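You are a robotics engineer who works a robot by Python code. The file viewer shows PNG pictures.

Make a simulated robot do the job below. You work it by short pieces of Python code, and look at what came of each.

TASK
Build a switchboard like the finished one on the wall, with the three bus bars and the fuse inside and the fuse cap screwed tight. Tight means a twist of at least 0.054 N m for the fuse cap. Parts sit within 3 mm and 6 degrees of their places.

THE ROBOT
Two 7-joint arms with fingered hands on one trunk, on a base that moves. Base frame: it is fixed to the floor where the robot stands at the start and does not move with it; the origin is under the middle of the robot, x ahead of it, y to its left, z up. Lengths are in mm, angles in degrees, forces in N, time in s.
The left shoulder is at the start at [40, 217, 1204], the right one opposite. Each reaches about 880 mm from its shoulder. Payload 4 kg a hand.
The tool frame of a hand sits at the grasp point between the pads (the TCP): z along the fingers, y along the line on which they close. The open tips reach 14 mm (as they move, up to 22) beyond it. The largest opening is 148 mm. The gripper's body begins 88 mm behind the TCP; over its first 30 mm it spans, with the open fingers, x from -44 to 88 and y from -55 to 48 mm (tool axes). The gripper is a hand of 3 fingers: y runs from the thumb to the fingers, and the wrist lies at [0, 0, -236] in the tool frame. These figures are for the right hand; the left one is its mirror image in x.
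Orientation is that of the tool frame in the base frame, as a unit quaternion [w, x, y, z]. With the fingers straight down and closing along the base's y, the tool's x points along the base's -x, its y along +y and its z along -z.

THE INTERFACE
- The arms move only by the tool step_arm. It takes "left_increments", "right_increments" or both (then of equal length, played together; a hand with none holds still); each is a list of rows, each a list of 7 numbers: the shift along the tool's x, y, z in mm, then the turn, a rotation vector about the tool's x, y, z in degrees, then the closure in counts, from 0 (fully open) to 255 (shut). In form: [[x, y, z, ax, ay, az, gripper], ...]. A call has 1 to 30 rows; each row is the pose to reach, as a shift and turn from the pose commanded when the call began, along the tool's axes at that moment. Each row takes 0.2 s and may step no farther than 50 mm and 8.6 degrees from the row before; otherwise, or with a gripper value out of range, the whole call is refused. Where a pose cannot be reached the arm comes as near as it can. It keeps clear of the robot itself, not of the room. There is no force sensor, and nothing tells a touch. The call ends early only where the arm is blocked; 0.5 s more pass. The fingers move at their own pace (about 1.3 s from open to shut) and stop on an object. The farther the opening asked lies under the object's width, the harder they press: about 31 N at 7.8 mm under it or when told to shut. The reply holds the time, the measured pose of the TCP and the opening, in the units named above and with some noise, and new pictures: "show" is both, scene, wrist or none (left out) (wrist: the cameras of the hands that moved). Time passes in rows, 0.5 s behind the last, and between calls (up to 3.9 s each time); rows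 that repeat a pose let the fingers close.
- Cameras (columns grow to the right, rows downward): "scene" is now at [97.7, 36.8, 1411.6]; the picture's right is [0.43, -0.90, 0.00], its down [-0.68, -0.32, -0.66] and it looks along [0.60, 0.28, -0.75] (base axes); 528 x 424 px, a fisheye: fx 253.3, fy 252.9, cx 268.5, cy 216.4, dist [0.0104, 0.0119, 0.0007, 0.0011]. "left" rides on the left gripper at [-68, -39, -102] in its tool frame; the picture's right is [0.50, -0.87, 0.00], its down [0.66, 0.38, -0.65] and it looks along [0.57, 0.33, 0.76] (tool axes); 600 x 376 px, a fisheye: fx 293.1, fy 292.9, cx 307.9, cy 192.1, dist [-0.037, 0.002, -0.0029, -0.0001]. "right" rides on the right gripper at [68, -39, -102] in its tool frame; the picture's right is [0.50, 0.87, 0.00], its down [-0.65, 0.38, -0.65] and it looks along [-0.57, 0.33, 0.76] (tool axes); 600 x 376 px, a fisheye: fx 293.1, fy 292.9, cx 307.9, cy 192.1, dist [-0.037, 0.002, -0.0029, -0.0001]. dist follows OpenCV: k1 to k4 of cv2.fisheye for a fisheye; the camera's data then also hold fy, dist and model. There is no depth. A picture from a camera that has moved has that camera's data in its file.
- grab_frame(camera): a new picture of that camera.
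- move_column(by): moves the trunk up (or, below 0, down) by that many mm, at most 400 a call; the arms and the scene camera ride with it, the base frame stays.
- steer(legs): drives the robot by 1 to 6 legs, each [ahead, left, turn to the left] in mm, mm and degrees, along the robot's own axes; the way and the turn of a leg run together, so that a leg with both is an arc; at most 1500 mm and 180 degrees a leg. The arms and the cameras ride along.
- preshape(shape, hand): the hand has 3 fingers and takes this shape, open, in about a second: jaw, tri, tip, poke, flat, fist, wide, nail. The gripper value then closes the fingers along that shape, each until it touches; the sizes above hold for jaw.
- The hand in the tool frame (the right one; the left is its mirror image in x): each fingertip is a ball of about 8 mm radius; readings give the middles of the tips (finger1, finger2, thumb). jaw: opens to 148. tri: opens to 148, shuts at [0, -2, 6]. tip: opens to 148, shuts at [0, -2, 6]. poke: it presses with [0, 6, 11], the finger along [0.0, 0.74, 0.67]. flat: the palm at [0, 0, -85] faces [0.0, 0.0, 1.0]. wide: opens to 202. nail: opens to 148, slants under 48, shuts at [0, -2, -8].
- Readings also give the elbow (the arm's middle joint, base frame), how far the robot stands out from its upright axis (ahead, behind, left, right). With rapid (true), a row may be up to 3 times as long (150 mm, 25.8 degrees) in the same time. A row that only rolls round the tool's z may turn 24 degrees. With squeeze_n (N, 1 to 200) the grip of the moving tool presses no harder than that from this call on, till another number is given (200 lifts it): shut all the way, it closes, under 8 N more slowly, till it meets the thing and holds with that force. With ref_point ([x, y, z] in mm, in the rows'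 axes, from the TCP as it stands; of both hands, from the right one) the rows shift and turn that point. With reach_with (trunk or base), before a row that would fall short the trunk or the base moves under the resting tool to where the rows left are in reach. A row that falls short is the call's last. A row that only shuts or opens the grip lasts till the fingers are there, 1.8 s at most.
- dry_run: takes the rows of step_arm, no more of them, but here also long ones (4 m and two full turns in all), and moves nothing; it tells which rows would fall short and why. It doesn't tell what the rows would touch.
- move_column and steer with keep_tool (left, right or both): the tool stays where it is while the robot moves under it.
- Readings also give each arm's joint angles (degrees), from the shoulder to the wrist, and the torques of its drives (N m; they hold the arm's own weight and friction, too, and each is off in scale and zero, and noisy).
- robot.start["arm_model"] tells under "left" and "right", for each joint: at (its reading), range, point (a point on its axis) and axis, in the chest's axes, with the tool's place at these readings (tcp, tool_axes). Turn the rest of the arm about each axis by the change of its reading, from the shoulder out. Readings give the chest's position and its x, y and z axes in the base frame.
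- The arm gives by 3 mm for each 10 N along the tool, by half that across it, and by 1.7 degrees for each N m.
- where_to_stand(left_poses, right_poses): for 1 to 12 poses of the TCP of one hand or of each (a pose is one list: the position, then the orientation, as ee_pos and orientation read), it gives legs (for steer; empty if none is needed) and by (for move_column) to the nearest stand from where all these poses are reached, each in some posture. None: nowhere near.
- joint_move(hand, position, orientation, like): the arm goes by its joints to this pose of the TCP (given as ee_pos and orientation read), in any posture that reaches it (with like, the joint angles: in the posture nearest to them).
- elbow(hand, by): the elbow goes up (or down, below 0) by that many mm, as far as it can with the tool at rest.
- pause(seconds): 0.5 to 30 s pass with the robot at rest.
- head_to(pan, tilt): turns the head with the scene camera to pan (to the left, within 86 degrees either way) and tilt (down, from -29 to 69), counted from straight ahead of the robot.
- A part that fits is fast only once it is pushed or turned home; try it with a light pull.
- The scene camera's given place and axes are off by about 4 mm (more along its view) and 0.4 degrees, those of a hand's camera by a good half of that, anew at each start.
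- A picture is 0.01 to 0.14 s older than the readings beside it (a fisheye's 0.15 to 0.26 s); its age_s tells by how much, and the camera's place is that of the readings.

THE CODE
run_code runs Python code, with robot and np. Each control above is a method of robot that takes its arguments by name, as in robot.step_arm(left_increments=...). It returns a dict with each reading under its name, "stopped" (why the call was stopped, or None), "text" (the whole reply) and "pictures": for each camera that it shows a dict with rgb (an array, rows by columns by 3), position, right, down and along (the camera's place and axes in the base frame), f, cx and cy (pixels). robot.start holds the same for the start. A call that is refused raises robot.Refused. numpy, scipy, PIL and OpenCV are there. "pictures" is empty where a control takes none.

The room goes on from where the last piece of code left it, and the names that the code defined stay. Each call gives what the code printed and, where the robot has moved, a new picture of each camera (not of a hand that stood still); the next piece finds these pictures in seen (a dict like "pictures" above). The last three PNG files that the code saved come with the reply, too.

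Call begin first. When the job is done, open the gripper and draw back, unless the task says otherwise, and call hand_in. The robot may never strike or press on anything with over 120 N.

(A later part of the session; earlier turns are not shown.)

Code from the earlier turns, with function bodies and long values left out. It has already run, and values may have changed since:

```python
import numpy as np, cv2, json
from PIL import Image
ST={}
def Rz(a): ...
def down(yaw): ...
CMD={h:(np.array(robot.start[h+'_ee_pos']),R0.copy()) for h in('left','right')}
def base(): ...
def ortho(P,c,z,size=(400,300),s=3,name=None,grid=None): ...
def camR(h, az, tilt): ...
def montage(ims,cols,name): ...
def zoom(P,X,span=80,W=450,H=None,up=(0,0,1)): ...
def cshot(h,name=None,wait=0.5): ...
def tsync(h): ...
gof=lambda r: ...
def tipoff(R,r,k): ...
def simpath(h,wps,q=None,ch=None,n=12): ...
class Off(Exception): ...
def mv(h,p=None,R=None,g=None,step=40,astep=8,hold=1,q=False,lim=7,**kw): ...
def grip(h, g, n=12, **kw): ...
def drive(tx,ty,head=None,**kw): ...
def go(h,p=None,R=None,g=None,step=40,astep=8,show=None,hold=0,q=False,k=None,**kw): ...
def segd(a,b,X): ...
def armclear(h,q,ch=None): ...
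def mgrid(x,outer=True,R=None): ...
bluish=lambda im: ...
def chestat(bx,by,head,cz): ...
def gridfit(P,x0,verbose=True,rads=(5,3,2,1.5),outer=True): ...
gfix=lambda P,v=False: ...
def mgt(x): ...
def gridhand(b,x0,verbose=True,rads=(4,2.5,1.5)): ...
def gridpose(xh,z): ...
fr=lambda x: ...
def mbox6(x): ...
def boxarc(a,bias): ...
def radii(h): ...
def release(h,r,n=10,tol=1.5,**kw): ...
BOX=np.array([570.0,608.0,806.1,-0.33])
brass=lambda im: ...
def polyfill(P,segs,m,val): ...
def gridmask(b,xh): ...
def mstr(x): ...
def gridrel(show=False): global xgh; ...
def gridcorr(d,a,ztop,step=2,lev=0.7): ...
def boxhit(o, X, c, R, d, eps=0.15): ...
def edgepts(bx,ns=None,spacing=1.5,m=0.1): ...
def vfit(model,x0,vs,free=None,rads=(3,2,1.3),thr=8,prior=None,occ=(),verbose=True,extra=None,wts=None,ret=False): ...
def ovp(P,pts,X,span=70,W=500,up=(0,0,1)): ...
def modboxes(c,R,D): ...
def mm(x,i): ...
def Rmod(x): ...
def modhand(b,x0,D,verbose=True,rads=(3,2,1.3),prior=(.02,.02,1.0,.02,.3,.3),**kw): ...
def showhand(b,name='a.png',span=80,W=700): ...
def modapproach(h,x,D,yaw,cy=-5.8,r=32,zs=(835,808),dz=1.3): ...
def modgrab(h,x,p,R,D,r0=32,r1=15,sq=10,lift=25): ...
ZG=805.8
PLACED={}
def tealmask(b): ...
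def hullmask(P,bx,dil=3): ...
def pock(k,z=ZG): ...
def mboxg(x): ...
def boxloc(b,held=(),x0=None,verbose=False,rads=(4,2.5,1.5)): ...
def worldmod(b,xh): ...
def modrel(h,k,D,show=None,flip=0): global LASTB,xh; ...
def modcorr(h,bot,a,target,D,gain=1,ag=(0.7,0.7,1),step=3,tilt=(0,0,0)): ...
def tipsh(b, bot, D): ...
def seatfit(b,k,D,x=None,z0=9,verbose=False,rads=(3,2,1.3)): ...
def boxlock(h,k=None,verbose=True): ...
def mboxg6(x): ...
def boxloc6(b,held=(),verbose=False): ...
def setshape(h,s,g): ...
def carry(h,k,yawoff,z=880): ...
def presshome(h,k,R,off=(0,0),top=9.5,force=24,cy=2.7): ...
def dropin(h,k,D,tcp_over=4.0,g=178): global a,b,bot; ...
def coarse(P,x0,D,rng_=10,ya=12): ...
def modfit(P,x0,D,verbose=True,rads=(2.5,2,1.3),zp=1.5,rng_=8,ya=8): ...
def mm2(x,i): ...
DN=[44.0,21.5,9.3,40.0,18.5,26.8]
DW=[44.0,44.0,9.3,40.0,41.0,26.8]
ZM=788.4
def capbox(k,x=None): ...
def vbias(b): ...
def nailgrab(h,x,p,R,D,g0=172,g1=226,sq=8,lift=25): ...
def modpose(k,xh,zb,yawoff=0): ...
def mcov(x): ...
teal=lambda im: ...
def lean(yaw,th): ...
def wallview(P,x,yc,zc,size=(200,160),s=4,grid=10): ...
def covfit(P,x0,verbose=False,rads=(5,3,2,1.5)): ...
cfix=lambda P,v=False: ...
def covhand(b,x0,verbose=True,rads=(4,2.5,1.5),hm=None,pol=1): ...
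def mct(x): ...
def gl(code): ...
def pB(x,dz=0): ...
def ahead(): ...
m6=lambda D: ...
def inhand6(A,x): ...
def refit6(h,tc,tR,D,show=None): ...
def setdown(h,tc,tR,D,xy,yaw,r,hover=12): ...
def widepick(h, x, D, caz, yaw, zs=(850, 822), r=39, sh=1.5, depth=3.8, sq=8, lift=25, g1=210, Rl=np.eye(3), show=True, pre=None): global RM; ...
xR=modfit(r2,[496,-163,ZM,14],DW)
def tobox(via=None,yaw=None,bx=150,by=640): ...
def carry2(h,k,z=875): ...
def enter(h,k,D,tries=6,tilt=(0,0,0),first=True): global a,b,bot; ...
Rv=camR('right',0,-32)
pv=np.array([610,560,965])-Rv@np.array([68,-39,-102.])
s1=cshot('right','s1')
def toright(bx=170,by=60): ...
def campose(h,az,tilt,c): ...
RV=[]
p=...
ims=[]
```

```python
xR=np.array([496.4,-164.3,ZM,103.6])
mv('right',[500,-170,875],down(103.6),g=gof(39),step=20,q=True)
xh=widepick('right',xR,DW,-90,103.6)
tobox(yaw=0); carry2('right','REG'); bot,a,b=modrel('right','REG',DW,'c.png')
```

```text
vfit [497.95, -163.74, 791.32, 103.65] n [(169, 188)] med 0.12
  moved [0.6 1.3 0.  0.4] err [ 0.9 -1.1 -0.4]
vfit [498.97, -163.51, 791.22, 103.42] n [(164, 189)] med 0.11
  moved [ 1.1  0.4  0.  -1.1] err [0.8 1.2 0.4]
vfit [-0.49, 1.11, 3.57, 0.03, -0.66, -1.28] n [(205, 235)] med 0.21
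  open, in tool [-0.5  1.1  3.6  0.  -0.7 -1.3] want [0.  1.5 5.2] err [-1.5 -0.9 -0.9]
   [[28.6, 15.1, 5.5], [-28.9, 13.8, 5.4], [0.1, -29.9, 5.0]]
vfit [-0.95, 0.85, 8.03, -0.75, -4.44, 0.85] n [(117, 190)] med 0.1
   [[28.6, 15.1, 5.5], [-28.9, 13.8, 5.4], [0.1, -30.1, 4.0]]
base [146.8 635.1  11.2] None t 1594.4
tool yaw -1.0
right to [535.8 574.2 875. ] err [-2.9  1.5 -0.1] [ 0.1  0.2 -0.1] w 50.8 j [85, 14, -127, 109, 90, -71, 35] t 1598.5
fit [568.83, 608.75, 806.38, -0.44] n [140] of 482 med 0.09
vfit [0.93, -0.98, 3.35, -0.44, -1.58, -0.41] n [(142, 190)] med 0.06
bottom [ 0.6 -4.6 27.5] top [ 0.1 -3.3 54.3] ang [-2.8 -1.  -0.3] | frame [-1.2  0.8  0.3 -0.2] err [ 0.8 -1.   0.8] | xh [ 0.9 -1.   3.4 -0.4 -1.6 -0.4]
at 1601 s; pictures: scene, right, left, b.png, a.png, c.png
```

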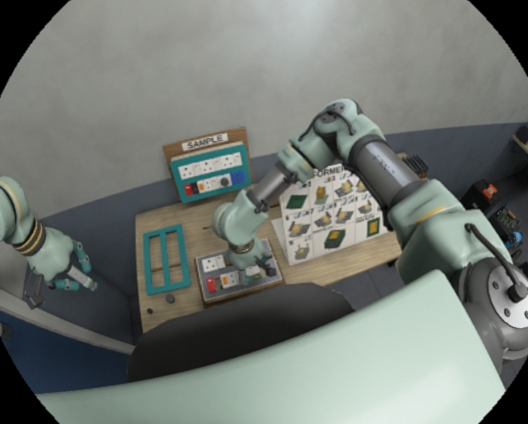

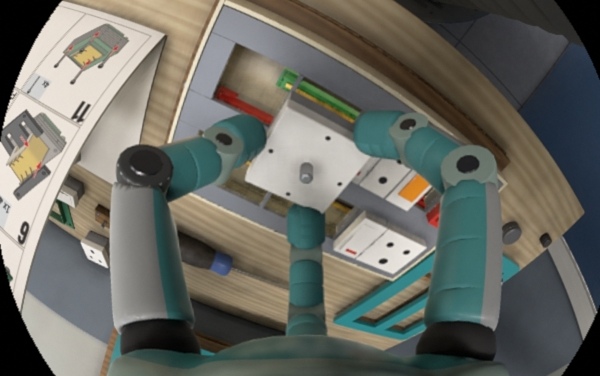

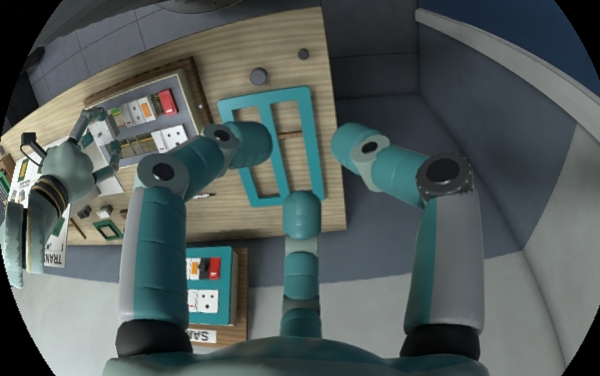

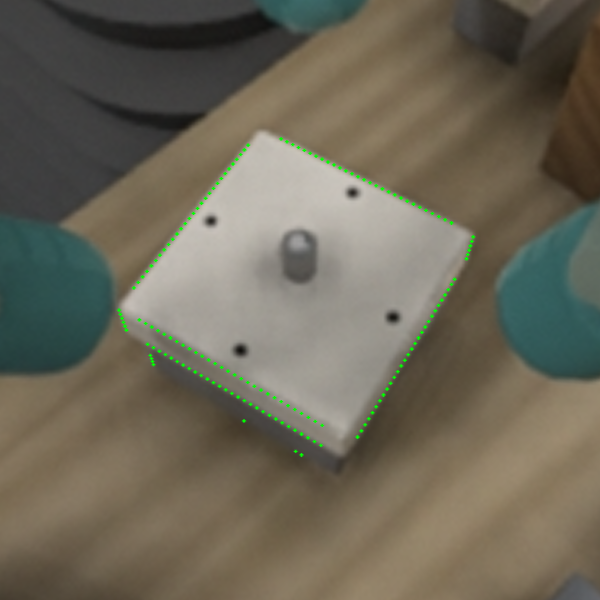

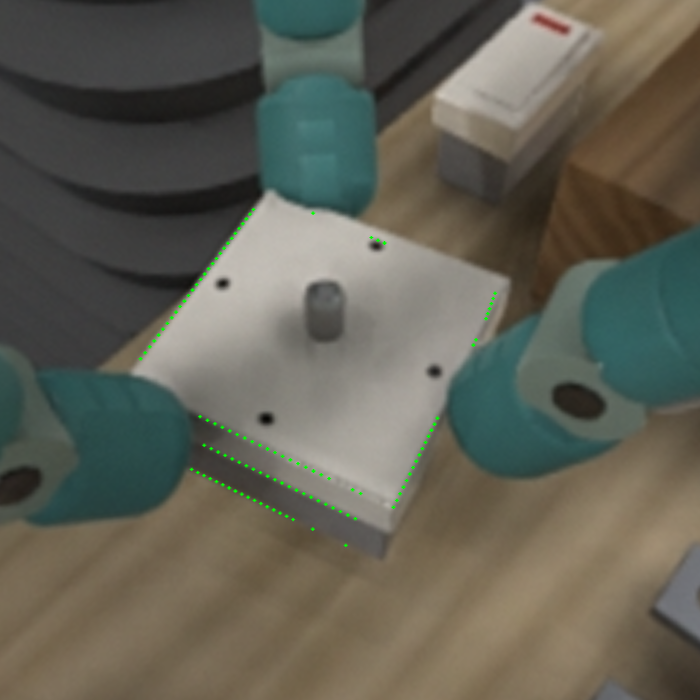

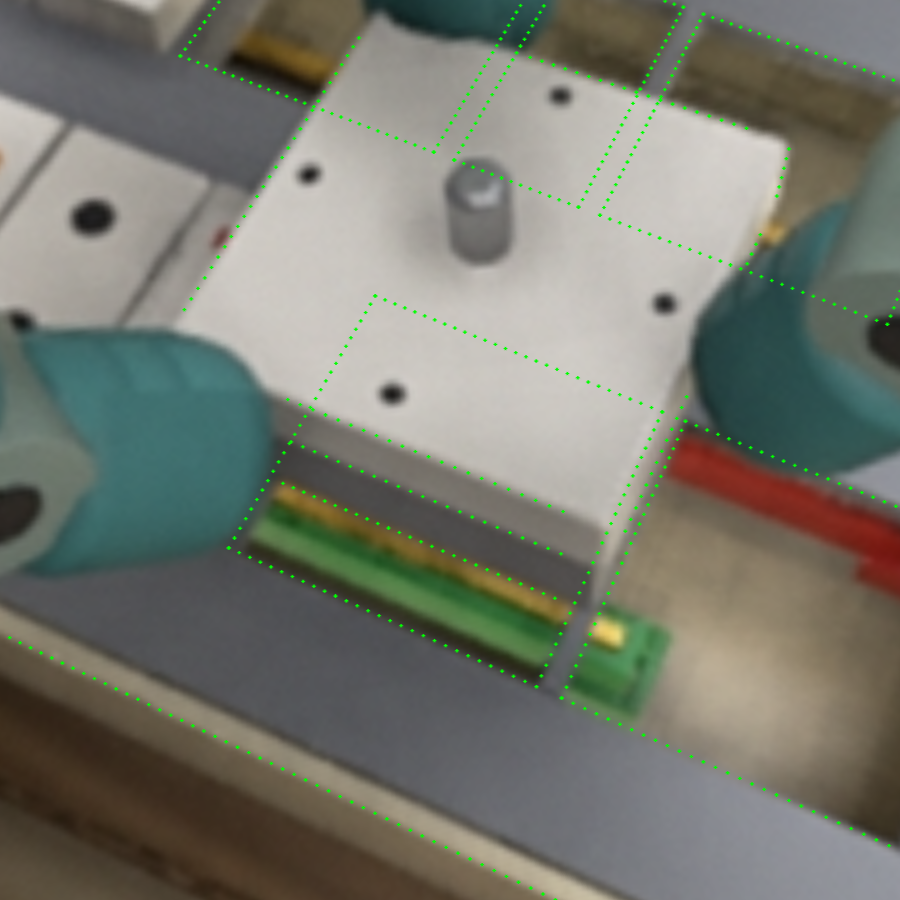

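```python
ok=enter('right','REG',DW,first=False,tilt=(0.3,0,0),tries=3); assert ok
y=dropin('right','REG',DW,tcp_over=20.5,g=gof(37))
```

```text
bottom [0.7 0.8 3.7] top [ 0.6  0.9 30.5] ang [-0.2 -0.2  0.1] | frame [-2.   0.2  1.5 -0.3] err [ 0.2 -0.6  1.8] | xh [ 0.9 -0.9  3.4 -0.3 -1.4 -0.3]
bottom [-0.5 -0.4  1.5] top [-0.7 -0.5 28.3] ang [ 0.2 -0.5  0.5] | frame [-0.6  1.7  0.9 -0.3] err [0.7 0.5 0.5] | xh [ 1.1 -1.4  2.8 -0.6 -1.8 -0.8]
bottom [-0.5  0.2 -2.7] top [-0.3 -0.3 24.1] ang [1.1 0.5 0.3] | frame [-0.   1.6  0.3 -0.1] err [1.4 0.3 0.6] | xh [ 1.1 -1.5  2.8 -1.  -2.1 -0.2]
  IN
bottom [-0.1 -0.1 -9.8] top [-0.1 -0.  17. ] ang [-0.2  0.1 -0. ] | frame [-1.2  1.5 -0.7 -0.3] err [ 0.   0.1 -0.7] | xh [ 0.8 -1.   3.2 -0.5 -0.7 -0.5]
release [36.8 36.7 37.1] 0
REG seat [ 0.3 -0.1  8.7 -0.1 -0.9 -1.3] frame [-0.1  2.1  0.8 -0.4]
at 1612 s; pictures: scene, right, a.png
```

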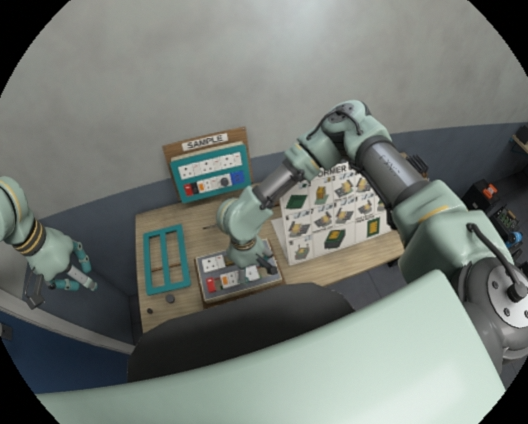

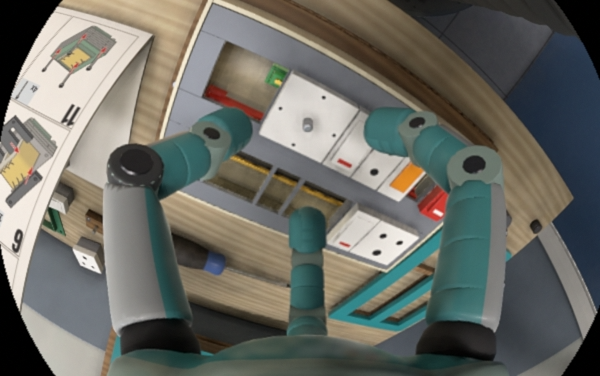

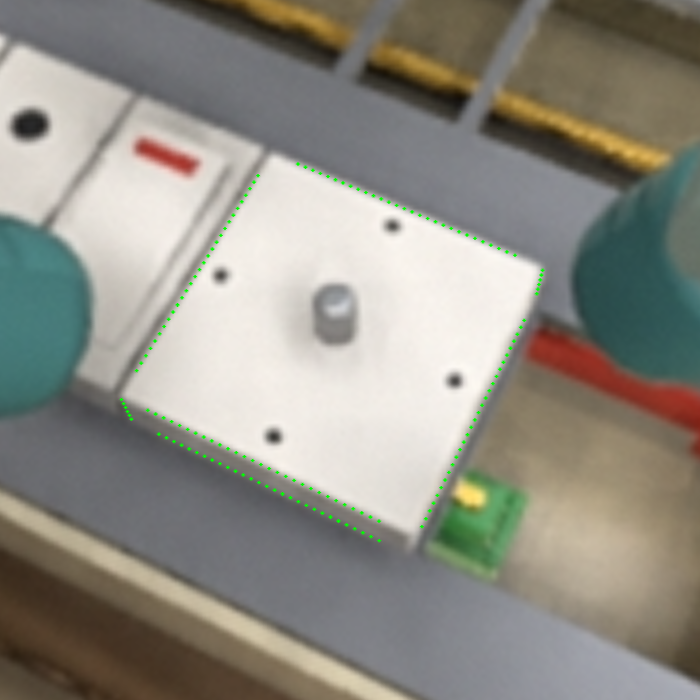

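```python
def presshome(h,k,R,off=(0,0),top=9.3,force=24,cy=2.7,g=255):
    c=pock(k)+Rz(BOX[3])@np.array([off[0],off[1],0])+R@np.array([0,cy,0]); zc=ZG+top+17.5
    mv(h,[c[0],c[1],max(CMD[h][0][2],zc+24)],R,step=15,q=True); setshape(h,'jaw',g)
    p,b=boxlock(h,k,False); CMD[h]=(p,R)
    mv(h,[c[0],c[1],zc+6],step=5,q=True); p,b=boxlock(h,k); CMD[h]=(p,R)
    mv(h,[c[0],c[1],zc+3],step=3,q=True); z=zc-3
    for i in range(6):
        r=go(h,[c[0],c[1],z],step=1.5,hold=1,q=True)
        if r['stopped']: tsync(h); raise Off('stopped')
        p,b=boxlock(h,k,False); F=(p[2]-z)/0.3; print('  press z %.1f true %.1f (over grid %.1f) F %.0f'%(z,p[2],p[2]-ZG,F),ST[h+'_fingertips'])
        if F>force-3: break
        z-=min(4,(force-F)*0.3+0.5)
    mv(h,[c[0],c[1],zc+26],step=6,q=True)
presshome('right','REG',down(0),cy=0,g=gof(15)); PLACED['REG']=1
toright(by=0); setshape('right','jaw',gof(39))
mv('right',[505,-262,870],down(23),step=25,q=True); A=cshot('right'); xU=modfit(A,[508,-260,ZM,23],DW,rng_=12,ya=12)
Image.fromarray(ortho(A,(508,-260),789,(110,110),6,grid=10)).save('c.png')
```

```text
true [536.  574.8 838.6] true-cmd [-0.9  0.4 -0. ] frame [-1.5  1.4  0.8 -0.1]
  press z 829.6 true 830.5 (over grid 24.7) F 3 [[13.1, 7.8, 6.3], [-14.0, 8.1, 5.6], [0.6, -14.6, 6.7]]
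  press z 825.6 true 830.7 (over grid 24.9) F 17 [[13.0, 8.0, 6.1], [-13.3, 6.7, 6.3], [0.2, -14.0, 5.7]]
  press z 823.0 true 830.2 (over grid 24.4) F 24 [[12.9, 7.2, 6.2], [-13.0, 6.1, 5.9], [-0.3, -14.6, 5.4]]
base [174.7  -6.3  11.4] None t 1632.1
vfit [509.74, -256.23, 790.43, 23.21] n [(166, 188)] med 0.08
at 1637 s; pictures: scene, right, left, c.png
```

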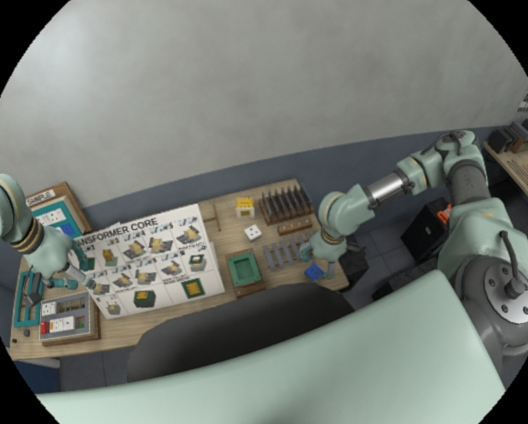

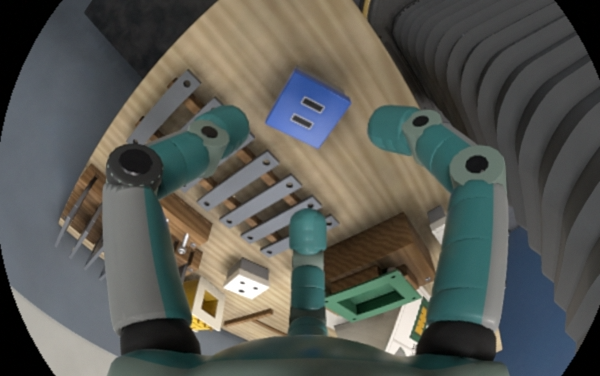

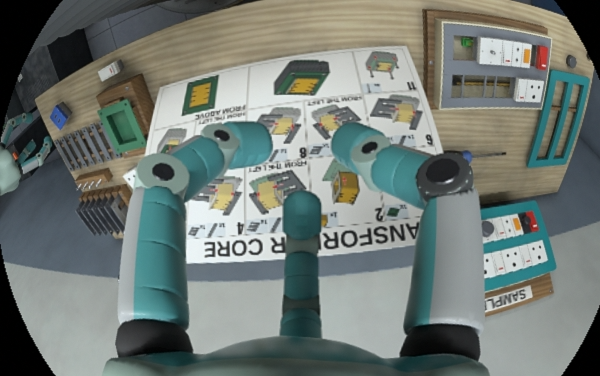

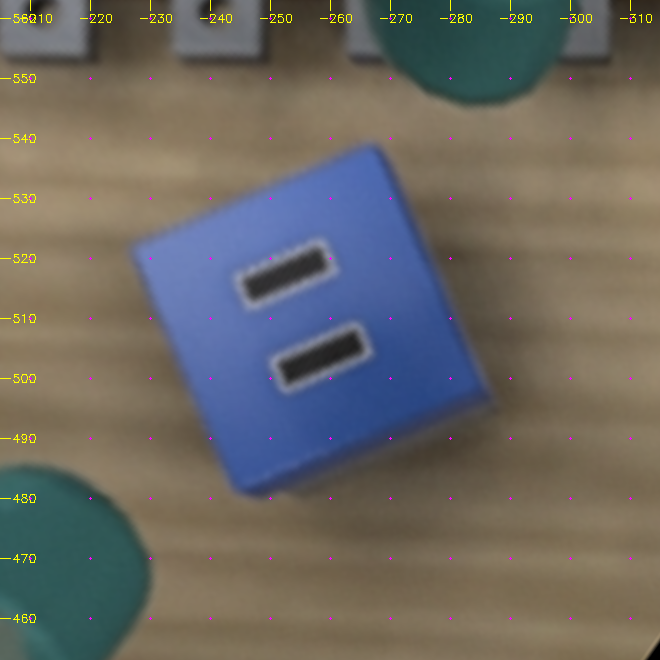

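```python
xh=widepick('right',xU,DW,-90,xU[3])
tobox(yaw=0); drive(150,640,head=0); carry2('right','USB'); bot,a,b=modrel('right','USB',DW,'c.png')
```

```text
vfit [510.35, -256.09, 789.14, 23.12] n [(170, 188)] med 0.07
  moved [ 0.1 -0.7  0.7  0. ] err [ 0.8 -0.3 -0.5]
vfit [511.41, -256.06, 788.39, 23.25] n [(163, 189)] med 0.16
  moved [ 1.1  0.  -0.7  0.1] err [ 1.5  0.4 -0.4]
vfit [-0.49, 1.97, 4.85, 0.02, 1.43, -0.21] n [(216, 259)] med 0.12
  open, in tool [-0.5  2.   4.9  0.   1.4 -0.2] want [-0.   1.5  5.2] err [-1.3 -1.4  0.7]
   [[28.3, 14.8, 5.6], [-27.9, 15.1, 4.6], [-0.1, -29.1, 4.8]]
vfit [0.49, -0.06, 3.66, 0.6, 0.67, -0.41] n [(157, 235)] med 0.14
   [[28.3, 15.7, 5.1], [-27.9, 15.1, 4.6], [0.2, -29.1, 4.2]]
base [152.2 642.3  10.7] None t 1659.5
base [150.  636.1   9.6] None t 1663.3
tool yaw 0.3
right to [537.1 529.4 875. ] err [-1.5 -0.4 -0.6] [-0.1 -0.1  0.2] w 49.4 j [82, 25, -123, 112, 86, -70, 24] t 1665.6
fit [569.15, 609.1, 807.48, -0.41] n [125] of 430 med 0.13
vfit [0.98, -1.07, 2.9, -1.3, -1.77, 0.02] n [(136, 190)] med 0.12
bottom [ 1.4 -1.  22.4] top [ 1.5 -2.2 49.2] ang [2.5 0.3 2.2] | frame [-0.9  1.1  1.4 -0.1] err [ 1.  -0.   0.9] | xh [ 1.  -1.1  2.9 -1.3 -1.8  0. ]
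at 1668 s; pictures: scene, right, left, b.png, a.png, c.png
```

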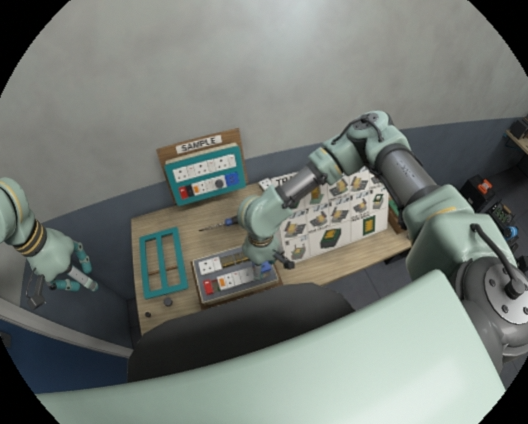

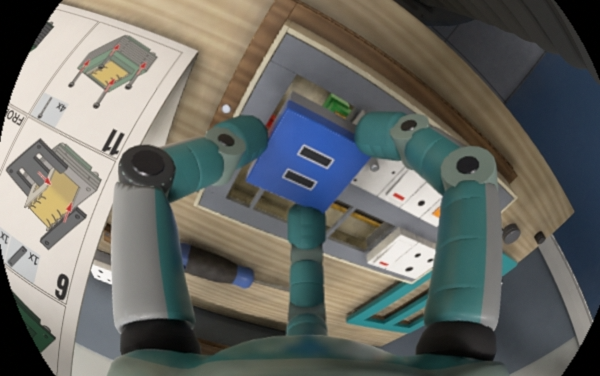

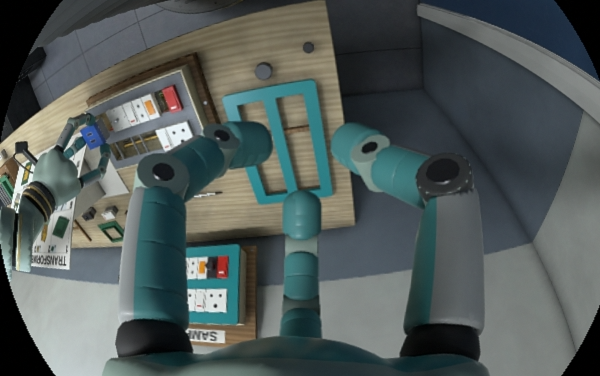

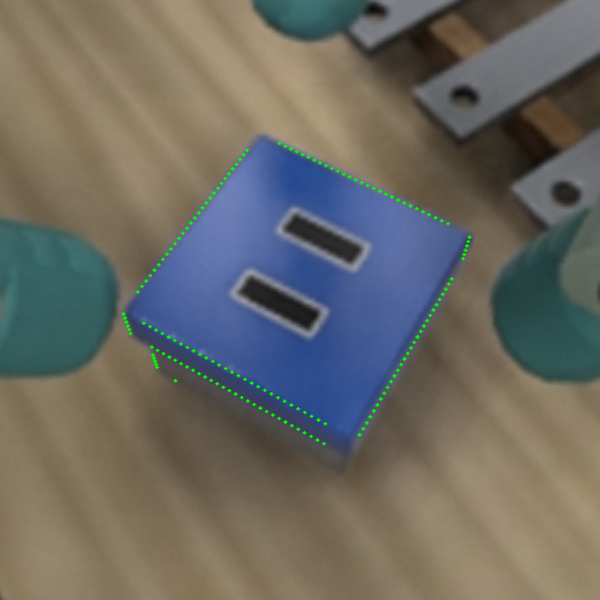

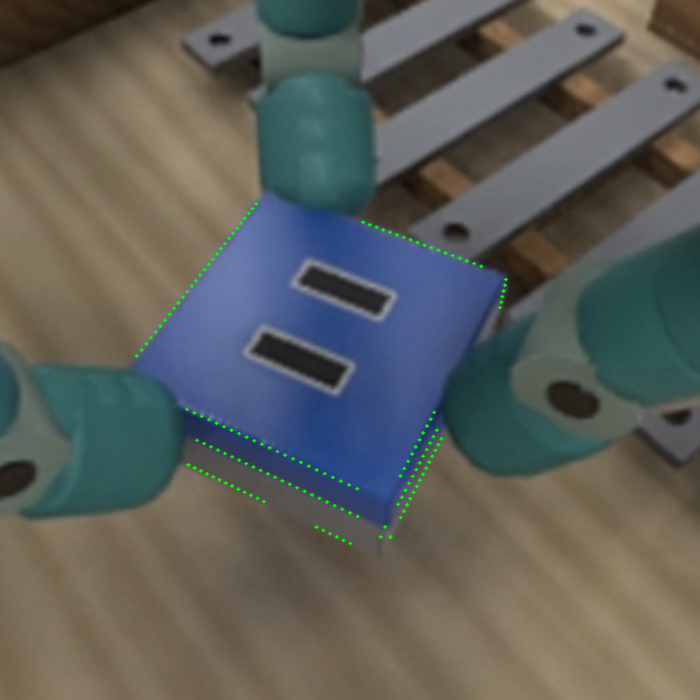

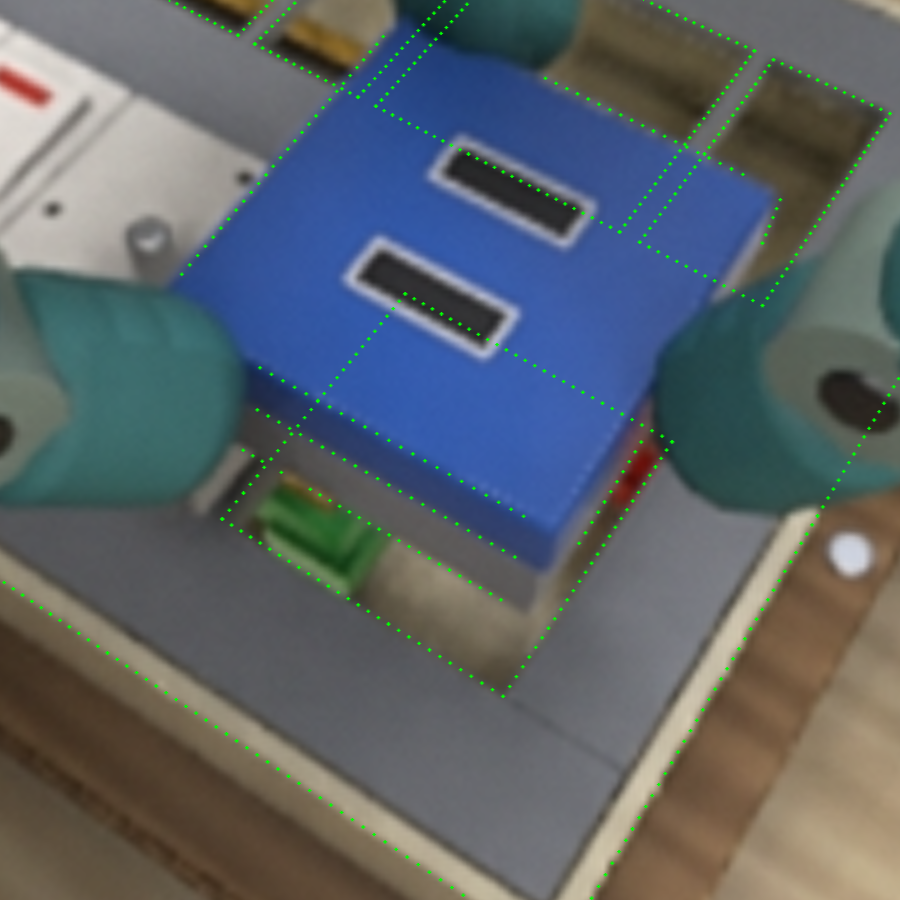

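```python
ok=enter('right','USB',DW,tilt=(0.3,0,0),tries=3); assert ok
y=dropin('right','USB',DW,tcp_over=20.5,g=gof(37))
```

```text
bottom [ 1.4 -1.1 22.5] top [ 1.5 -2.3 49.3] ang [2.4 0.3 2.2] | frame [-0.9  1.1  1.4 -0.1] err [ 1.  -0.   0.9] | xh [ 1.  -1.1  2.8 -1.3 -1.7  0.1]
bottom [ 1.1 -0.5  4. ] top [ 1.2 -0.4 30.8] ang [-0.3  0.1  0.2] | frame [-0.8  1.7  1.8 -0.2] err [ 1.9 -0.2  1.8] | xh [ 1.  -0.8  3.3 -1.4 -1.   0.1]
bottom [0.9 0.1 1.4] top [ 0.6  0.3 28.1] ang [-0.3 -0.7 -0.6] | frame [-0.2  1.7  1.1 -0.2] err [2.5 0.2 0.9] | xh [ 1.  -0.7  3.2 -1.1 -1.1 -0.8]
bottom [-0.1  0.2 -3.3] top [ 0.   0.2 23.5] ang [ 0.   0.2 -0.2] | frame [-0.9  0.9  1.1 -0.1] err [ 1.5 -0.7  1. ] | xh [ 0.8 -0.8  3.3 -1.6 -1.4  0.2]
  IN
bottom [ 0.6 -0.2 -9.7] top [ 0.7  0.1 17.1] ang [-0.7  0.2 -1. ] | frame [-0.4  0.7  1.4 -0.1] err [ 2.5 -1.5  1.6] | xh [ 0.6 -0.2  3.7 -0.7 -0.6  0. ]
release [36.6 35.9 37.1] 0
USB seat [-0.1  0.7  9.8  0.5  0.6  0.1] frame [-1.3  0.5  0.6 -0.2]
at 1679 s; pictures: scene, right, a.png
```

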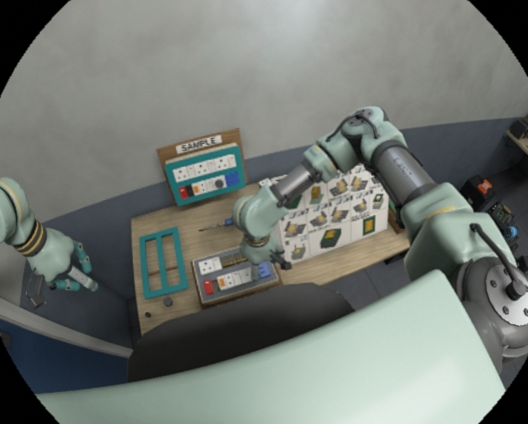

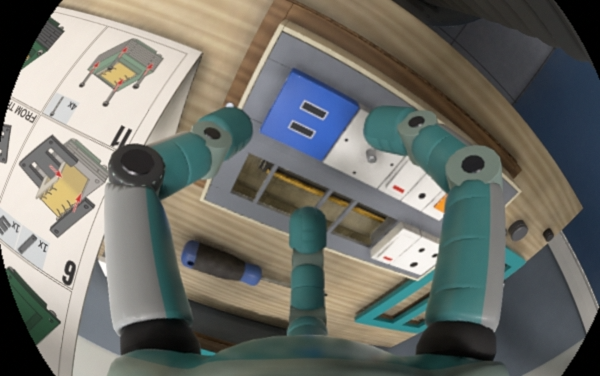

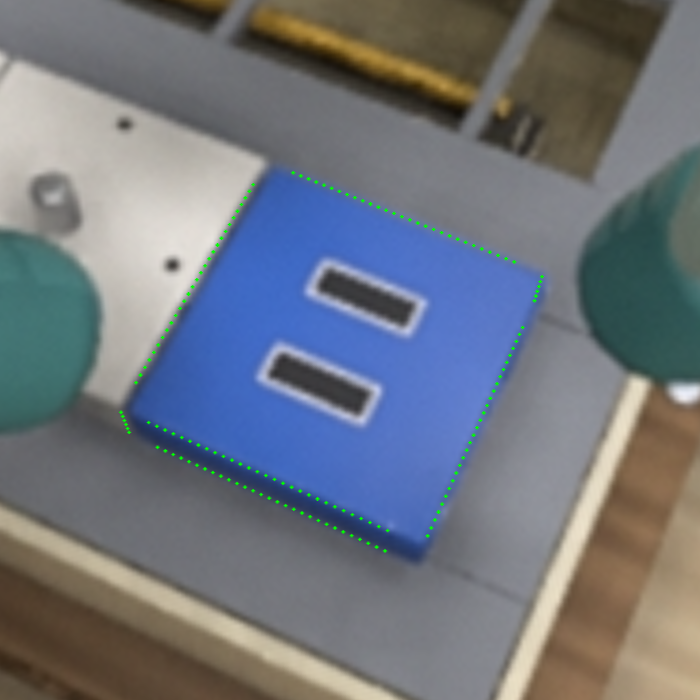

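```python
presshome('right','USB',down(0),cy=0); PLACED['USB']=1
toright(by=60); setshape('right','jaw',gof(38))
mv('right',[690,-150,900],down(-30),step=25,q=True); A1=cshot('right'); mv('right',[712,-118,872],down(13.8),step=15,q=True); A2=cshot('right')
xS=modfit(A2,[712.5,-118,ZM,13.8],DW)
montage([ortho(P,(735,-165),831,(130,130),4,grid=10) for P in (A1,A2)],2,'c.png')
```

```text
true [537.1 529.7 838.7] true-cmd [0.5 0.3 0.1] frame [-1.4  1.9  1.3 -0.3]
  press z 829.6 true 831.5 (over grid 25.7) F 6 [[5.1, 4.7, 7.2], [-7.0, 4.2, 5.2], [-0.4, -5.2, 5.8]]
  press z 825.6 true 830.7 (over grid 24.9) F 17 [[5.2, 3.5, 6.7], [-7.0, 4.2, 5.2], [-0.4, -5.2, 5.8]]
  press z 823.0 true 830.6 (over grid 24.8) F 25 [[5.2, 3.5, 6.7], [-7.0, 4.2, 5.2], [-0.4, -5.2, 5.8]]
base [171.2  60.8   9.3] None t 1700.8
vfit [711.43, -118.91, 789.74, 14.17] n [(167, 187)] med 0.13
at 1708 s; pictures: scene, right, left, c.png
```

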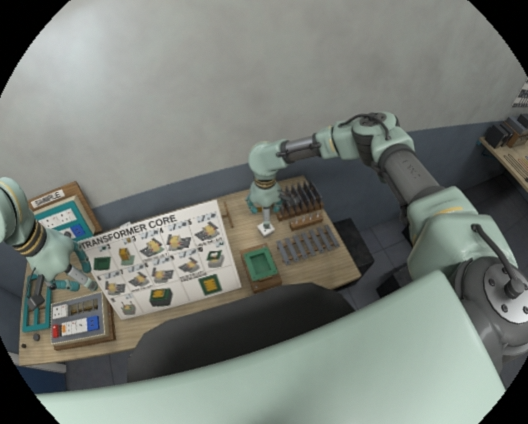

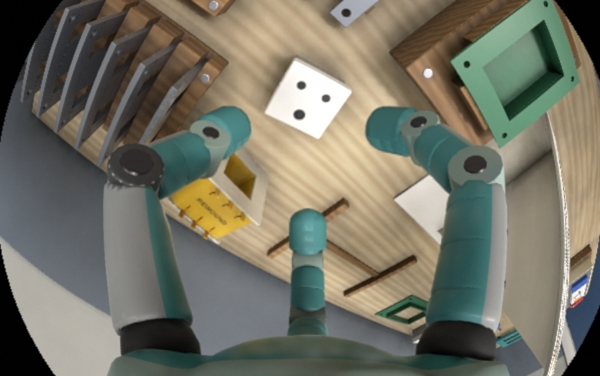

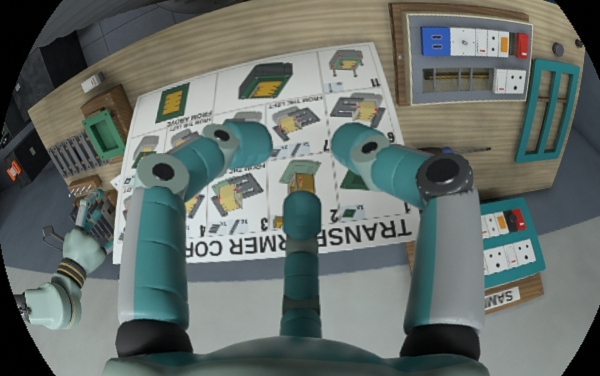

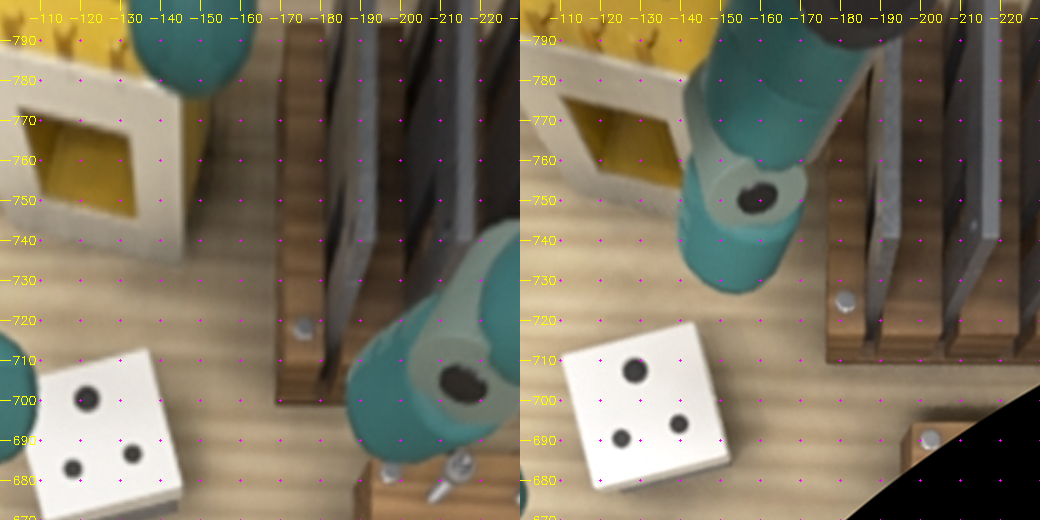

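```python
mv('right',[712,-118,880],down(xS[3]-30),step=15,q=True)
xh=widepick('right',xS,DW,180,xS[3]+30,r=38)
tobox(via=[660,-120,900],yaw=30); carry2('right','S3'); bot,a,b=modrel('right','S3',DW,'c.png'); print(armclear('right',ST['right_joint angles']))
```

```text
vfit [711.97, -118.17, 790.62, 14.06] n [(163, 188)] med 0.15
  moved [ 1.   1.5 -1.3  0.1] err [-0.5  1.8 -0.2]
vfit [712.94, -117.63, 789.4, 14.56] n [(161, 189)] med 0.23
  moved [ 0.5 -0.2  1.   0.3] err [ 0.7 -1.  -0.6]
vfit [-2.41, -0.71, 7.51, -0.55, -3.63, 0.84] n [(187, 259)] med 0.24
  open, in tool [-2.4 -0.7  7.5 -0.5 -3.6  0.8] want [-1.3 -0.8  5.2] err [-1.   0.5  1.3]
   [[23.9, 15.6, 5.2], [-27.1, 16.5, 4.1], [-0.1, -32.1, 6.1]]
vfit [0.93, 0.16, 3.74, -0.51, -1.76, 0.12] n [(124, 191)] med 0.11
   [[25.6, 14.3, 5.0], [-27.1, 16.5, 4.1], [-0.1, -32.1, 6.1]]
base [147.7 632.    9.9] None t 1733.7
tool yaw 29.2
right to [603.5 552.  875. ] err [ 0.4 -0.8 -1.8] [0.  0.1 0.3] w 48.3 j [81, 19, -119, 96, 96, -72, -16] t 1737.9
fit [570.0, 608.95, 807.2, -0.3] n [118] of 378 med 0.15
vfit [0.82, -0.19, 3.25, 0.3, -0.47, -0.79] n [(133, 190)] med 0.12
bottom [ 1.9  0.2 21.1] top [ 1.3  0.4 47.9] ang [-0.6 -1.3 -0.4] | frame [-0.   0.9  1.1 -0. ] err [ 1.1  1.6 -0.5] | xh [ 0.8 -0.2  3.2  0.3 -0.5 -0.8]
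[266, 154, 111]
at 1740 s; pictures: scene, right, left, b.png, a.png, c.png
```

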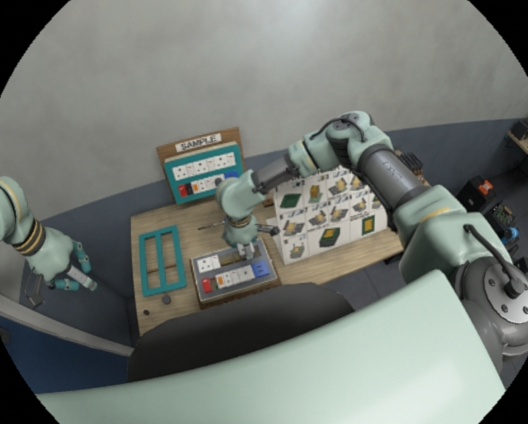

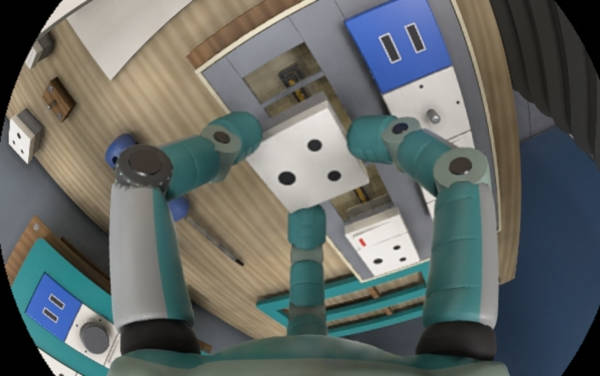

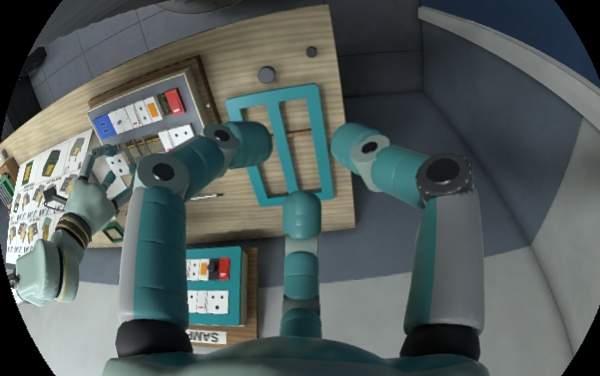

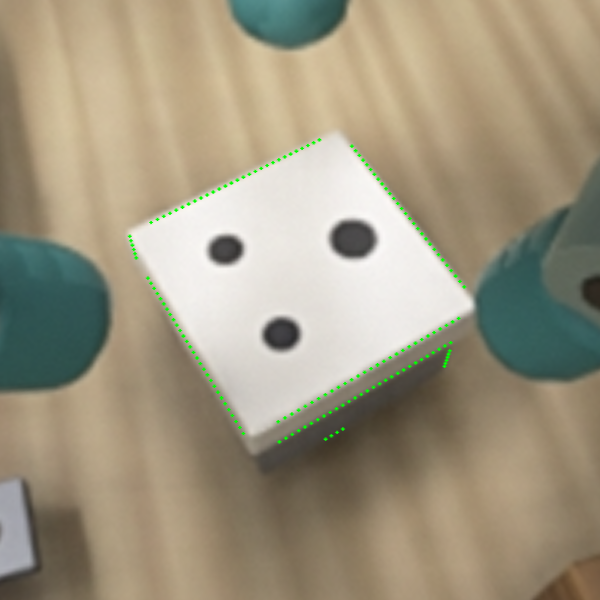

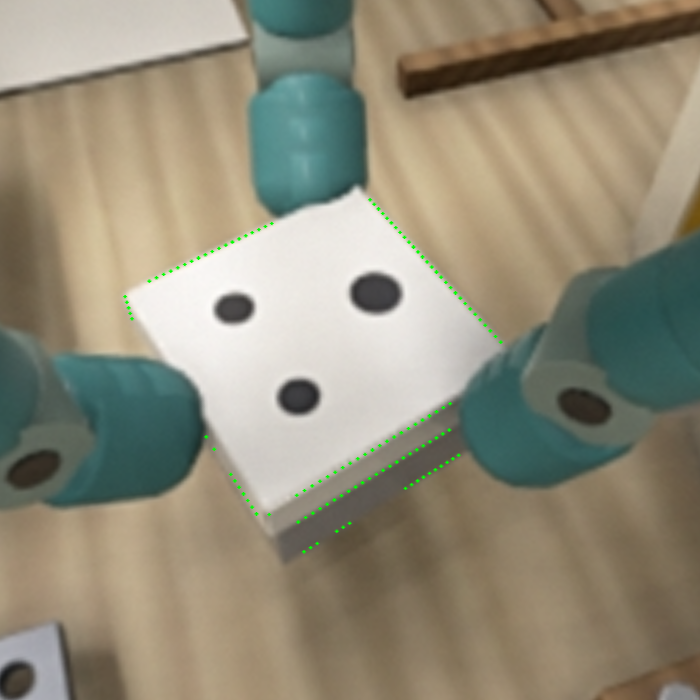

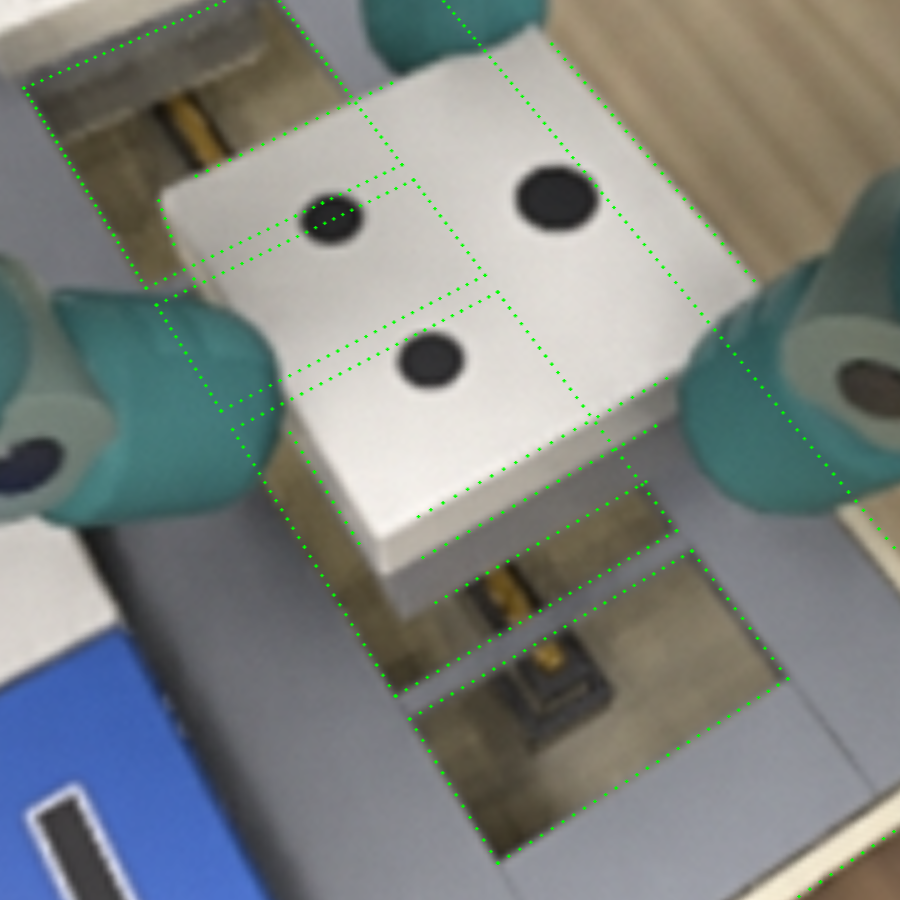

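```python
ok=enter('right','S3',DW,tries=3,first=False); assert ok
y=dropin('right','S3',DW,tcp_over=23.5,g=gof(35.5)); assert y[2]<11.5 and np.abs(y[4:]).max()<3.5
presshome('right','S3',down(30),cy=0); PLACED['S3']=1
```

```text
bottom [-0.4 -0.   4. ] top [-0.4 -0.1 30.8] ang [ 0.1 -0.  -1. ] | frame [-0.5  0.5  0.6 -0.1] err [ 0.1  0.7 -1.3] | xh [ 0.9 -0.   2.9  0.8 -0.8 -0.5]
bottom [-0.2 -0.3  1.3] top [-0.3 -0.5 28.1] ang [ 0.4 -0.4  0.3] | frame [-1.3  0.2  2.3 -0.1] err [-1.  -0.1  0.5] | xh [ 1.  -0.2  3.3  0.4 -0.4 -1.3]
bottom [ 0.6  0.5 -3.2] top [ 0.3  0.5 23.5] ang [ 0.2 -0.8 -0. ] | frame [-1.  -0.4  0.5 -0.1] err [-0.5 -0.2 -1.2] | xh [ 0.8 -0.1  3.3  0.8 -0.1 -1.6]
  IN
bottom [ 0.4  0.1 -7.4] top [ 0.3 -0.1 19.4] ang [ 0.4 -0.3  0.2] | frame [-1.   0.6  1.3 -0.2] err [-0.6  0.  -1.1] | xh [ 0.6 -0.1  3.5  0.6 -0.5 -1.3]
release [34.4 36.  35.1] 0
S3 seat [0.6 0.4 8.4 0.6 1.6 1.9] frame [-1.5  1.   0.8 -0. ]
  true [602.7 552.  839.2] true-cmd [0.  0.4 0.6] frame [-0.3  0.2  0.4 -0.2]
  press z 829.6 true 831.1 (over grid 25.3) F 5 [[4.7, 5.1, 7.1], [-7.5, 4.1, 6.1], [-0.3, -6.8, 5.4]]
  press z 825.6 true 830.8 (over grid 25.0) F 17 [[4.8, 3.8, 6.2], [-7.5, 4.1, 6.1], [0.1, -5.0, 5.1]]
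  press z 823.1 true 830.6 (over grid 24.8) F 25 [[4.8, 3.8, 6.2], [-7.5, 4.1, 6.1], [0.2, -6.1, 5.7]]
at 1765 s; pictures: scene, right, a.png
```

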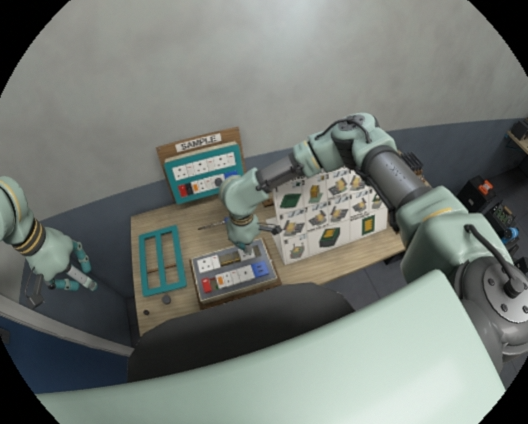

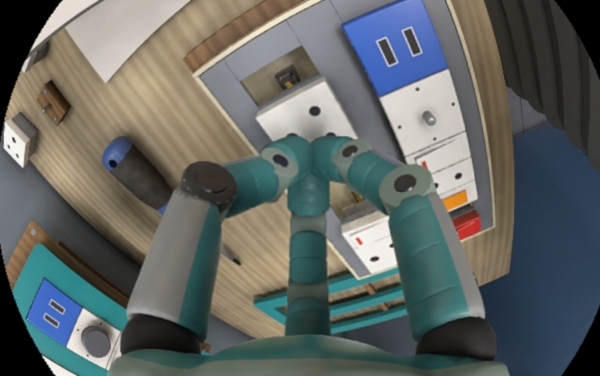

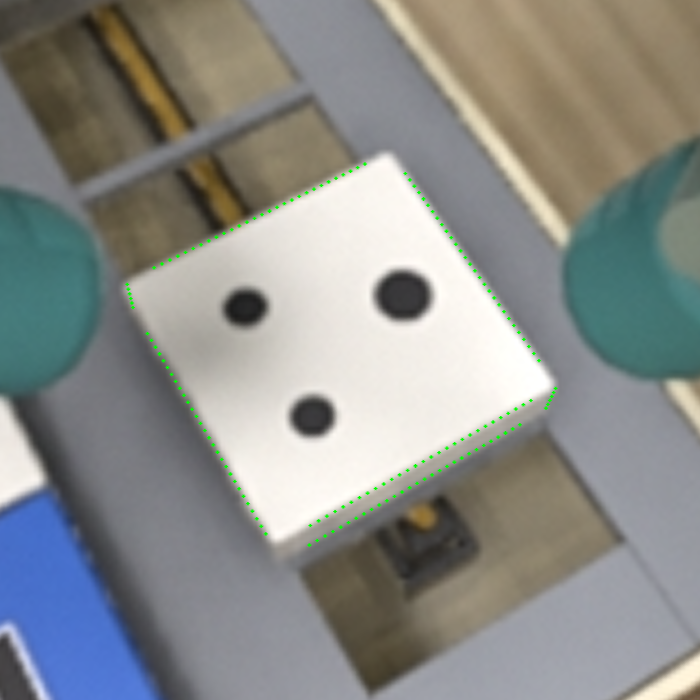

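```python
toright(bx=135,by=110); setshape('right','jaw',gof(39))
mv('right',[455,-60,890],down(-87.6),step=25,q=True)
xh=widepick('right',[470.6,-59.2,ZM,92.4],DN,90,-87.6,zs=(865,825),sh=16,g1=194,depth=4.5,lift=14)
p,R=CMD['right']; mv('right',p+[-5,-100,0],step=12,q=True)
xD=setdown('right',xh[:3],Rmod(xh),DN,(495,-175),92,39)
```

```text
base [135.7  99.6  10.2] None t 1771.4
vfit [471.02, -57.01, 789.9, 92.97] n [(182, 198)] med 0.1
  moved [0.4 2.2 1.5 0.6] err [-1.3  2.8 -2. ]
vfit [471.22, -57.69, 791.07, 92.92] n [(169, 202)] med 0.09
  moved [ 1.1 -1.6 -1.5  0.1] err [ 0.2 -1.6  1.6]
vfit [0.69, 15.21, 2.62, -0.04, -0.3, 0.15] n [(179, 205)] med 0.08
  open, in tool [ 0.7 15.2  2.6 -0.  -0.3  0.1] want [-0.  16.   4.5] err [-0.1 -0.8  0.5]
   [[28.1, 13.0, 5.1], [-28.3, 11.7, 4.5], [0.2, -26.7, 3.5]]
vfit [2.19, 12.0, -0.88, 1.62, -2.28, 0.11] n [(94, 205)] med 0.24
   [[28.1, 13.0, 5.1], [-28.3, 11.7, 4.5], [0.2, -26.7, 3.5]]
vfit [4.67, -4.6, -11.64, -1.79, 1.39, -0.25] n [(100, 202)] med 0.19
  err [ 0.4 -1.1  0.6] [1.5 0.3 1.3]
release [39.7 38.3 39.3] 0
vfit [498.41, -180.01, 789.45, 93.62] n [(189, 197)] med 0.1
at 1816 s; pictures: scene, right, left, b.png, a.png
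```

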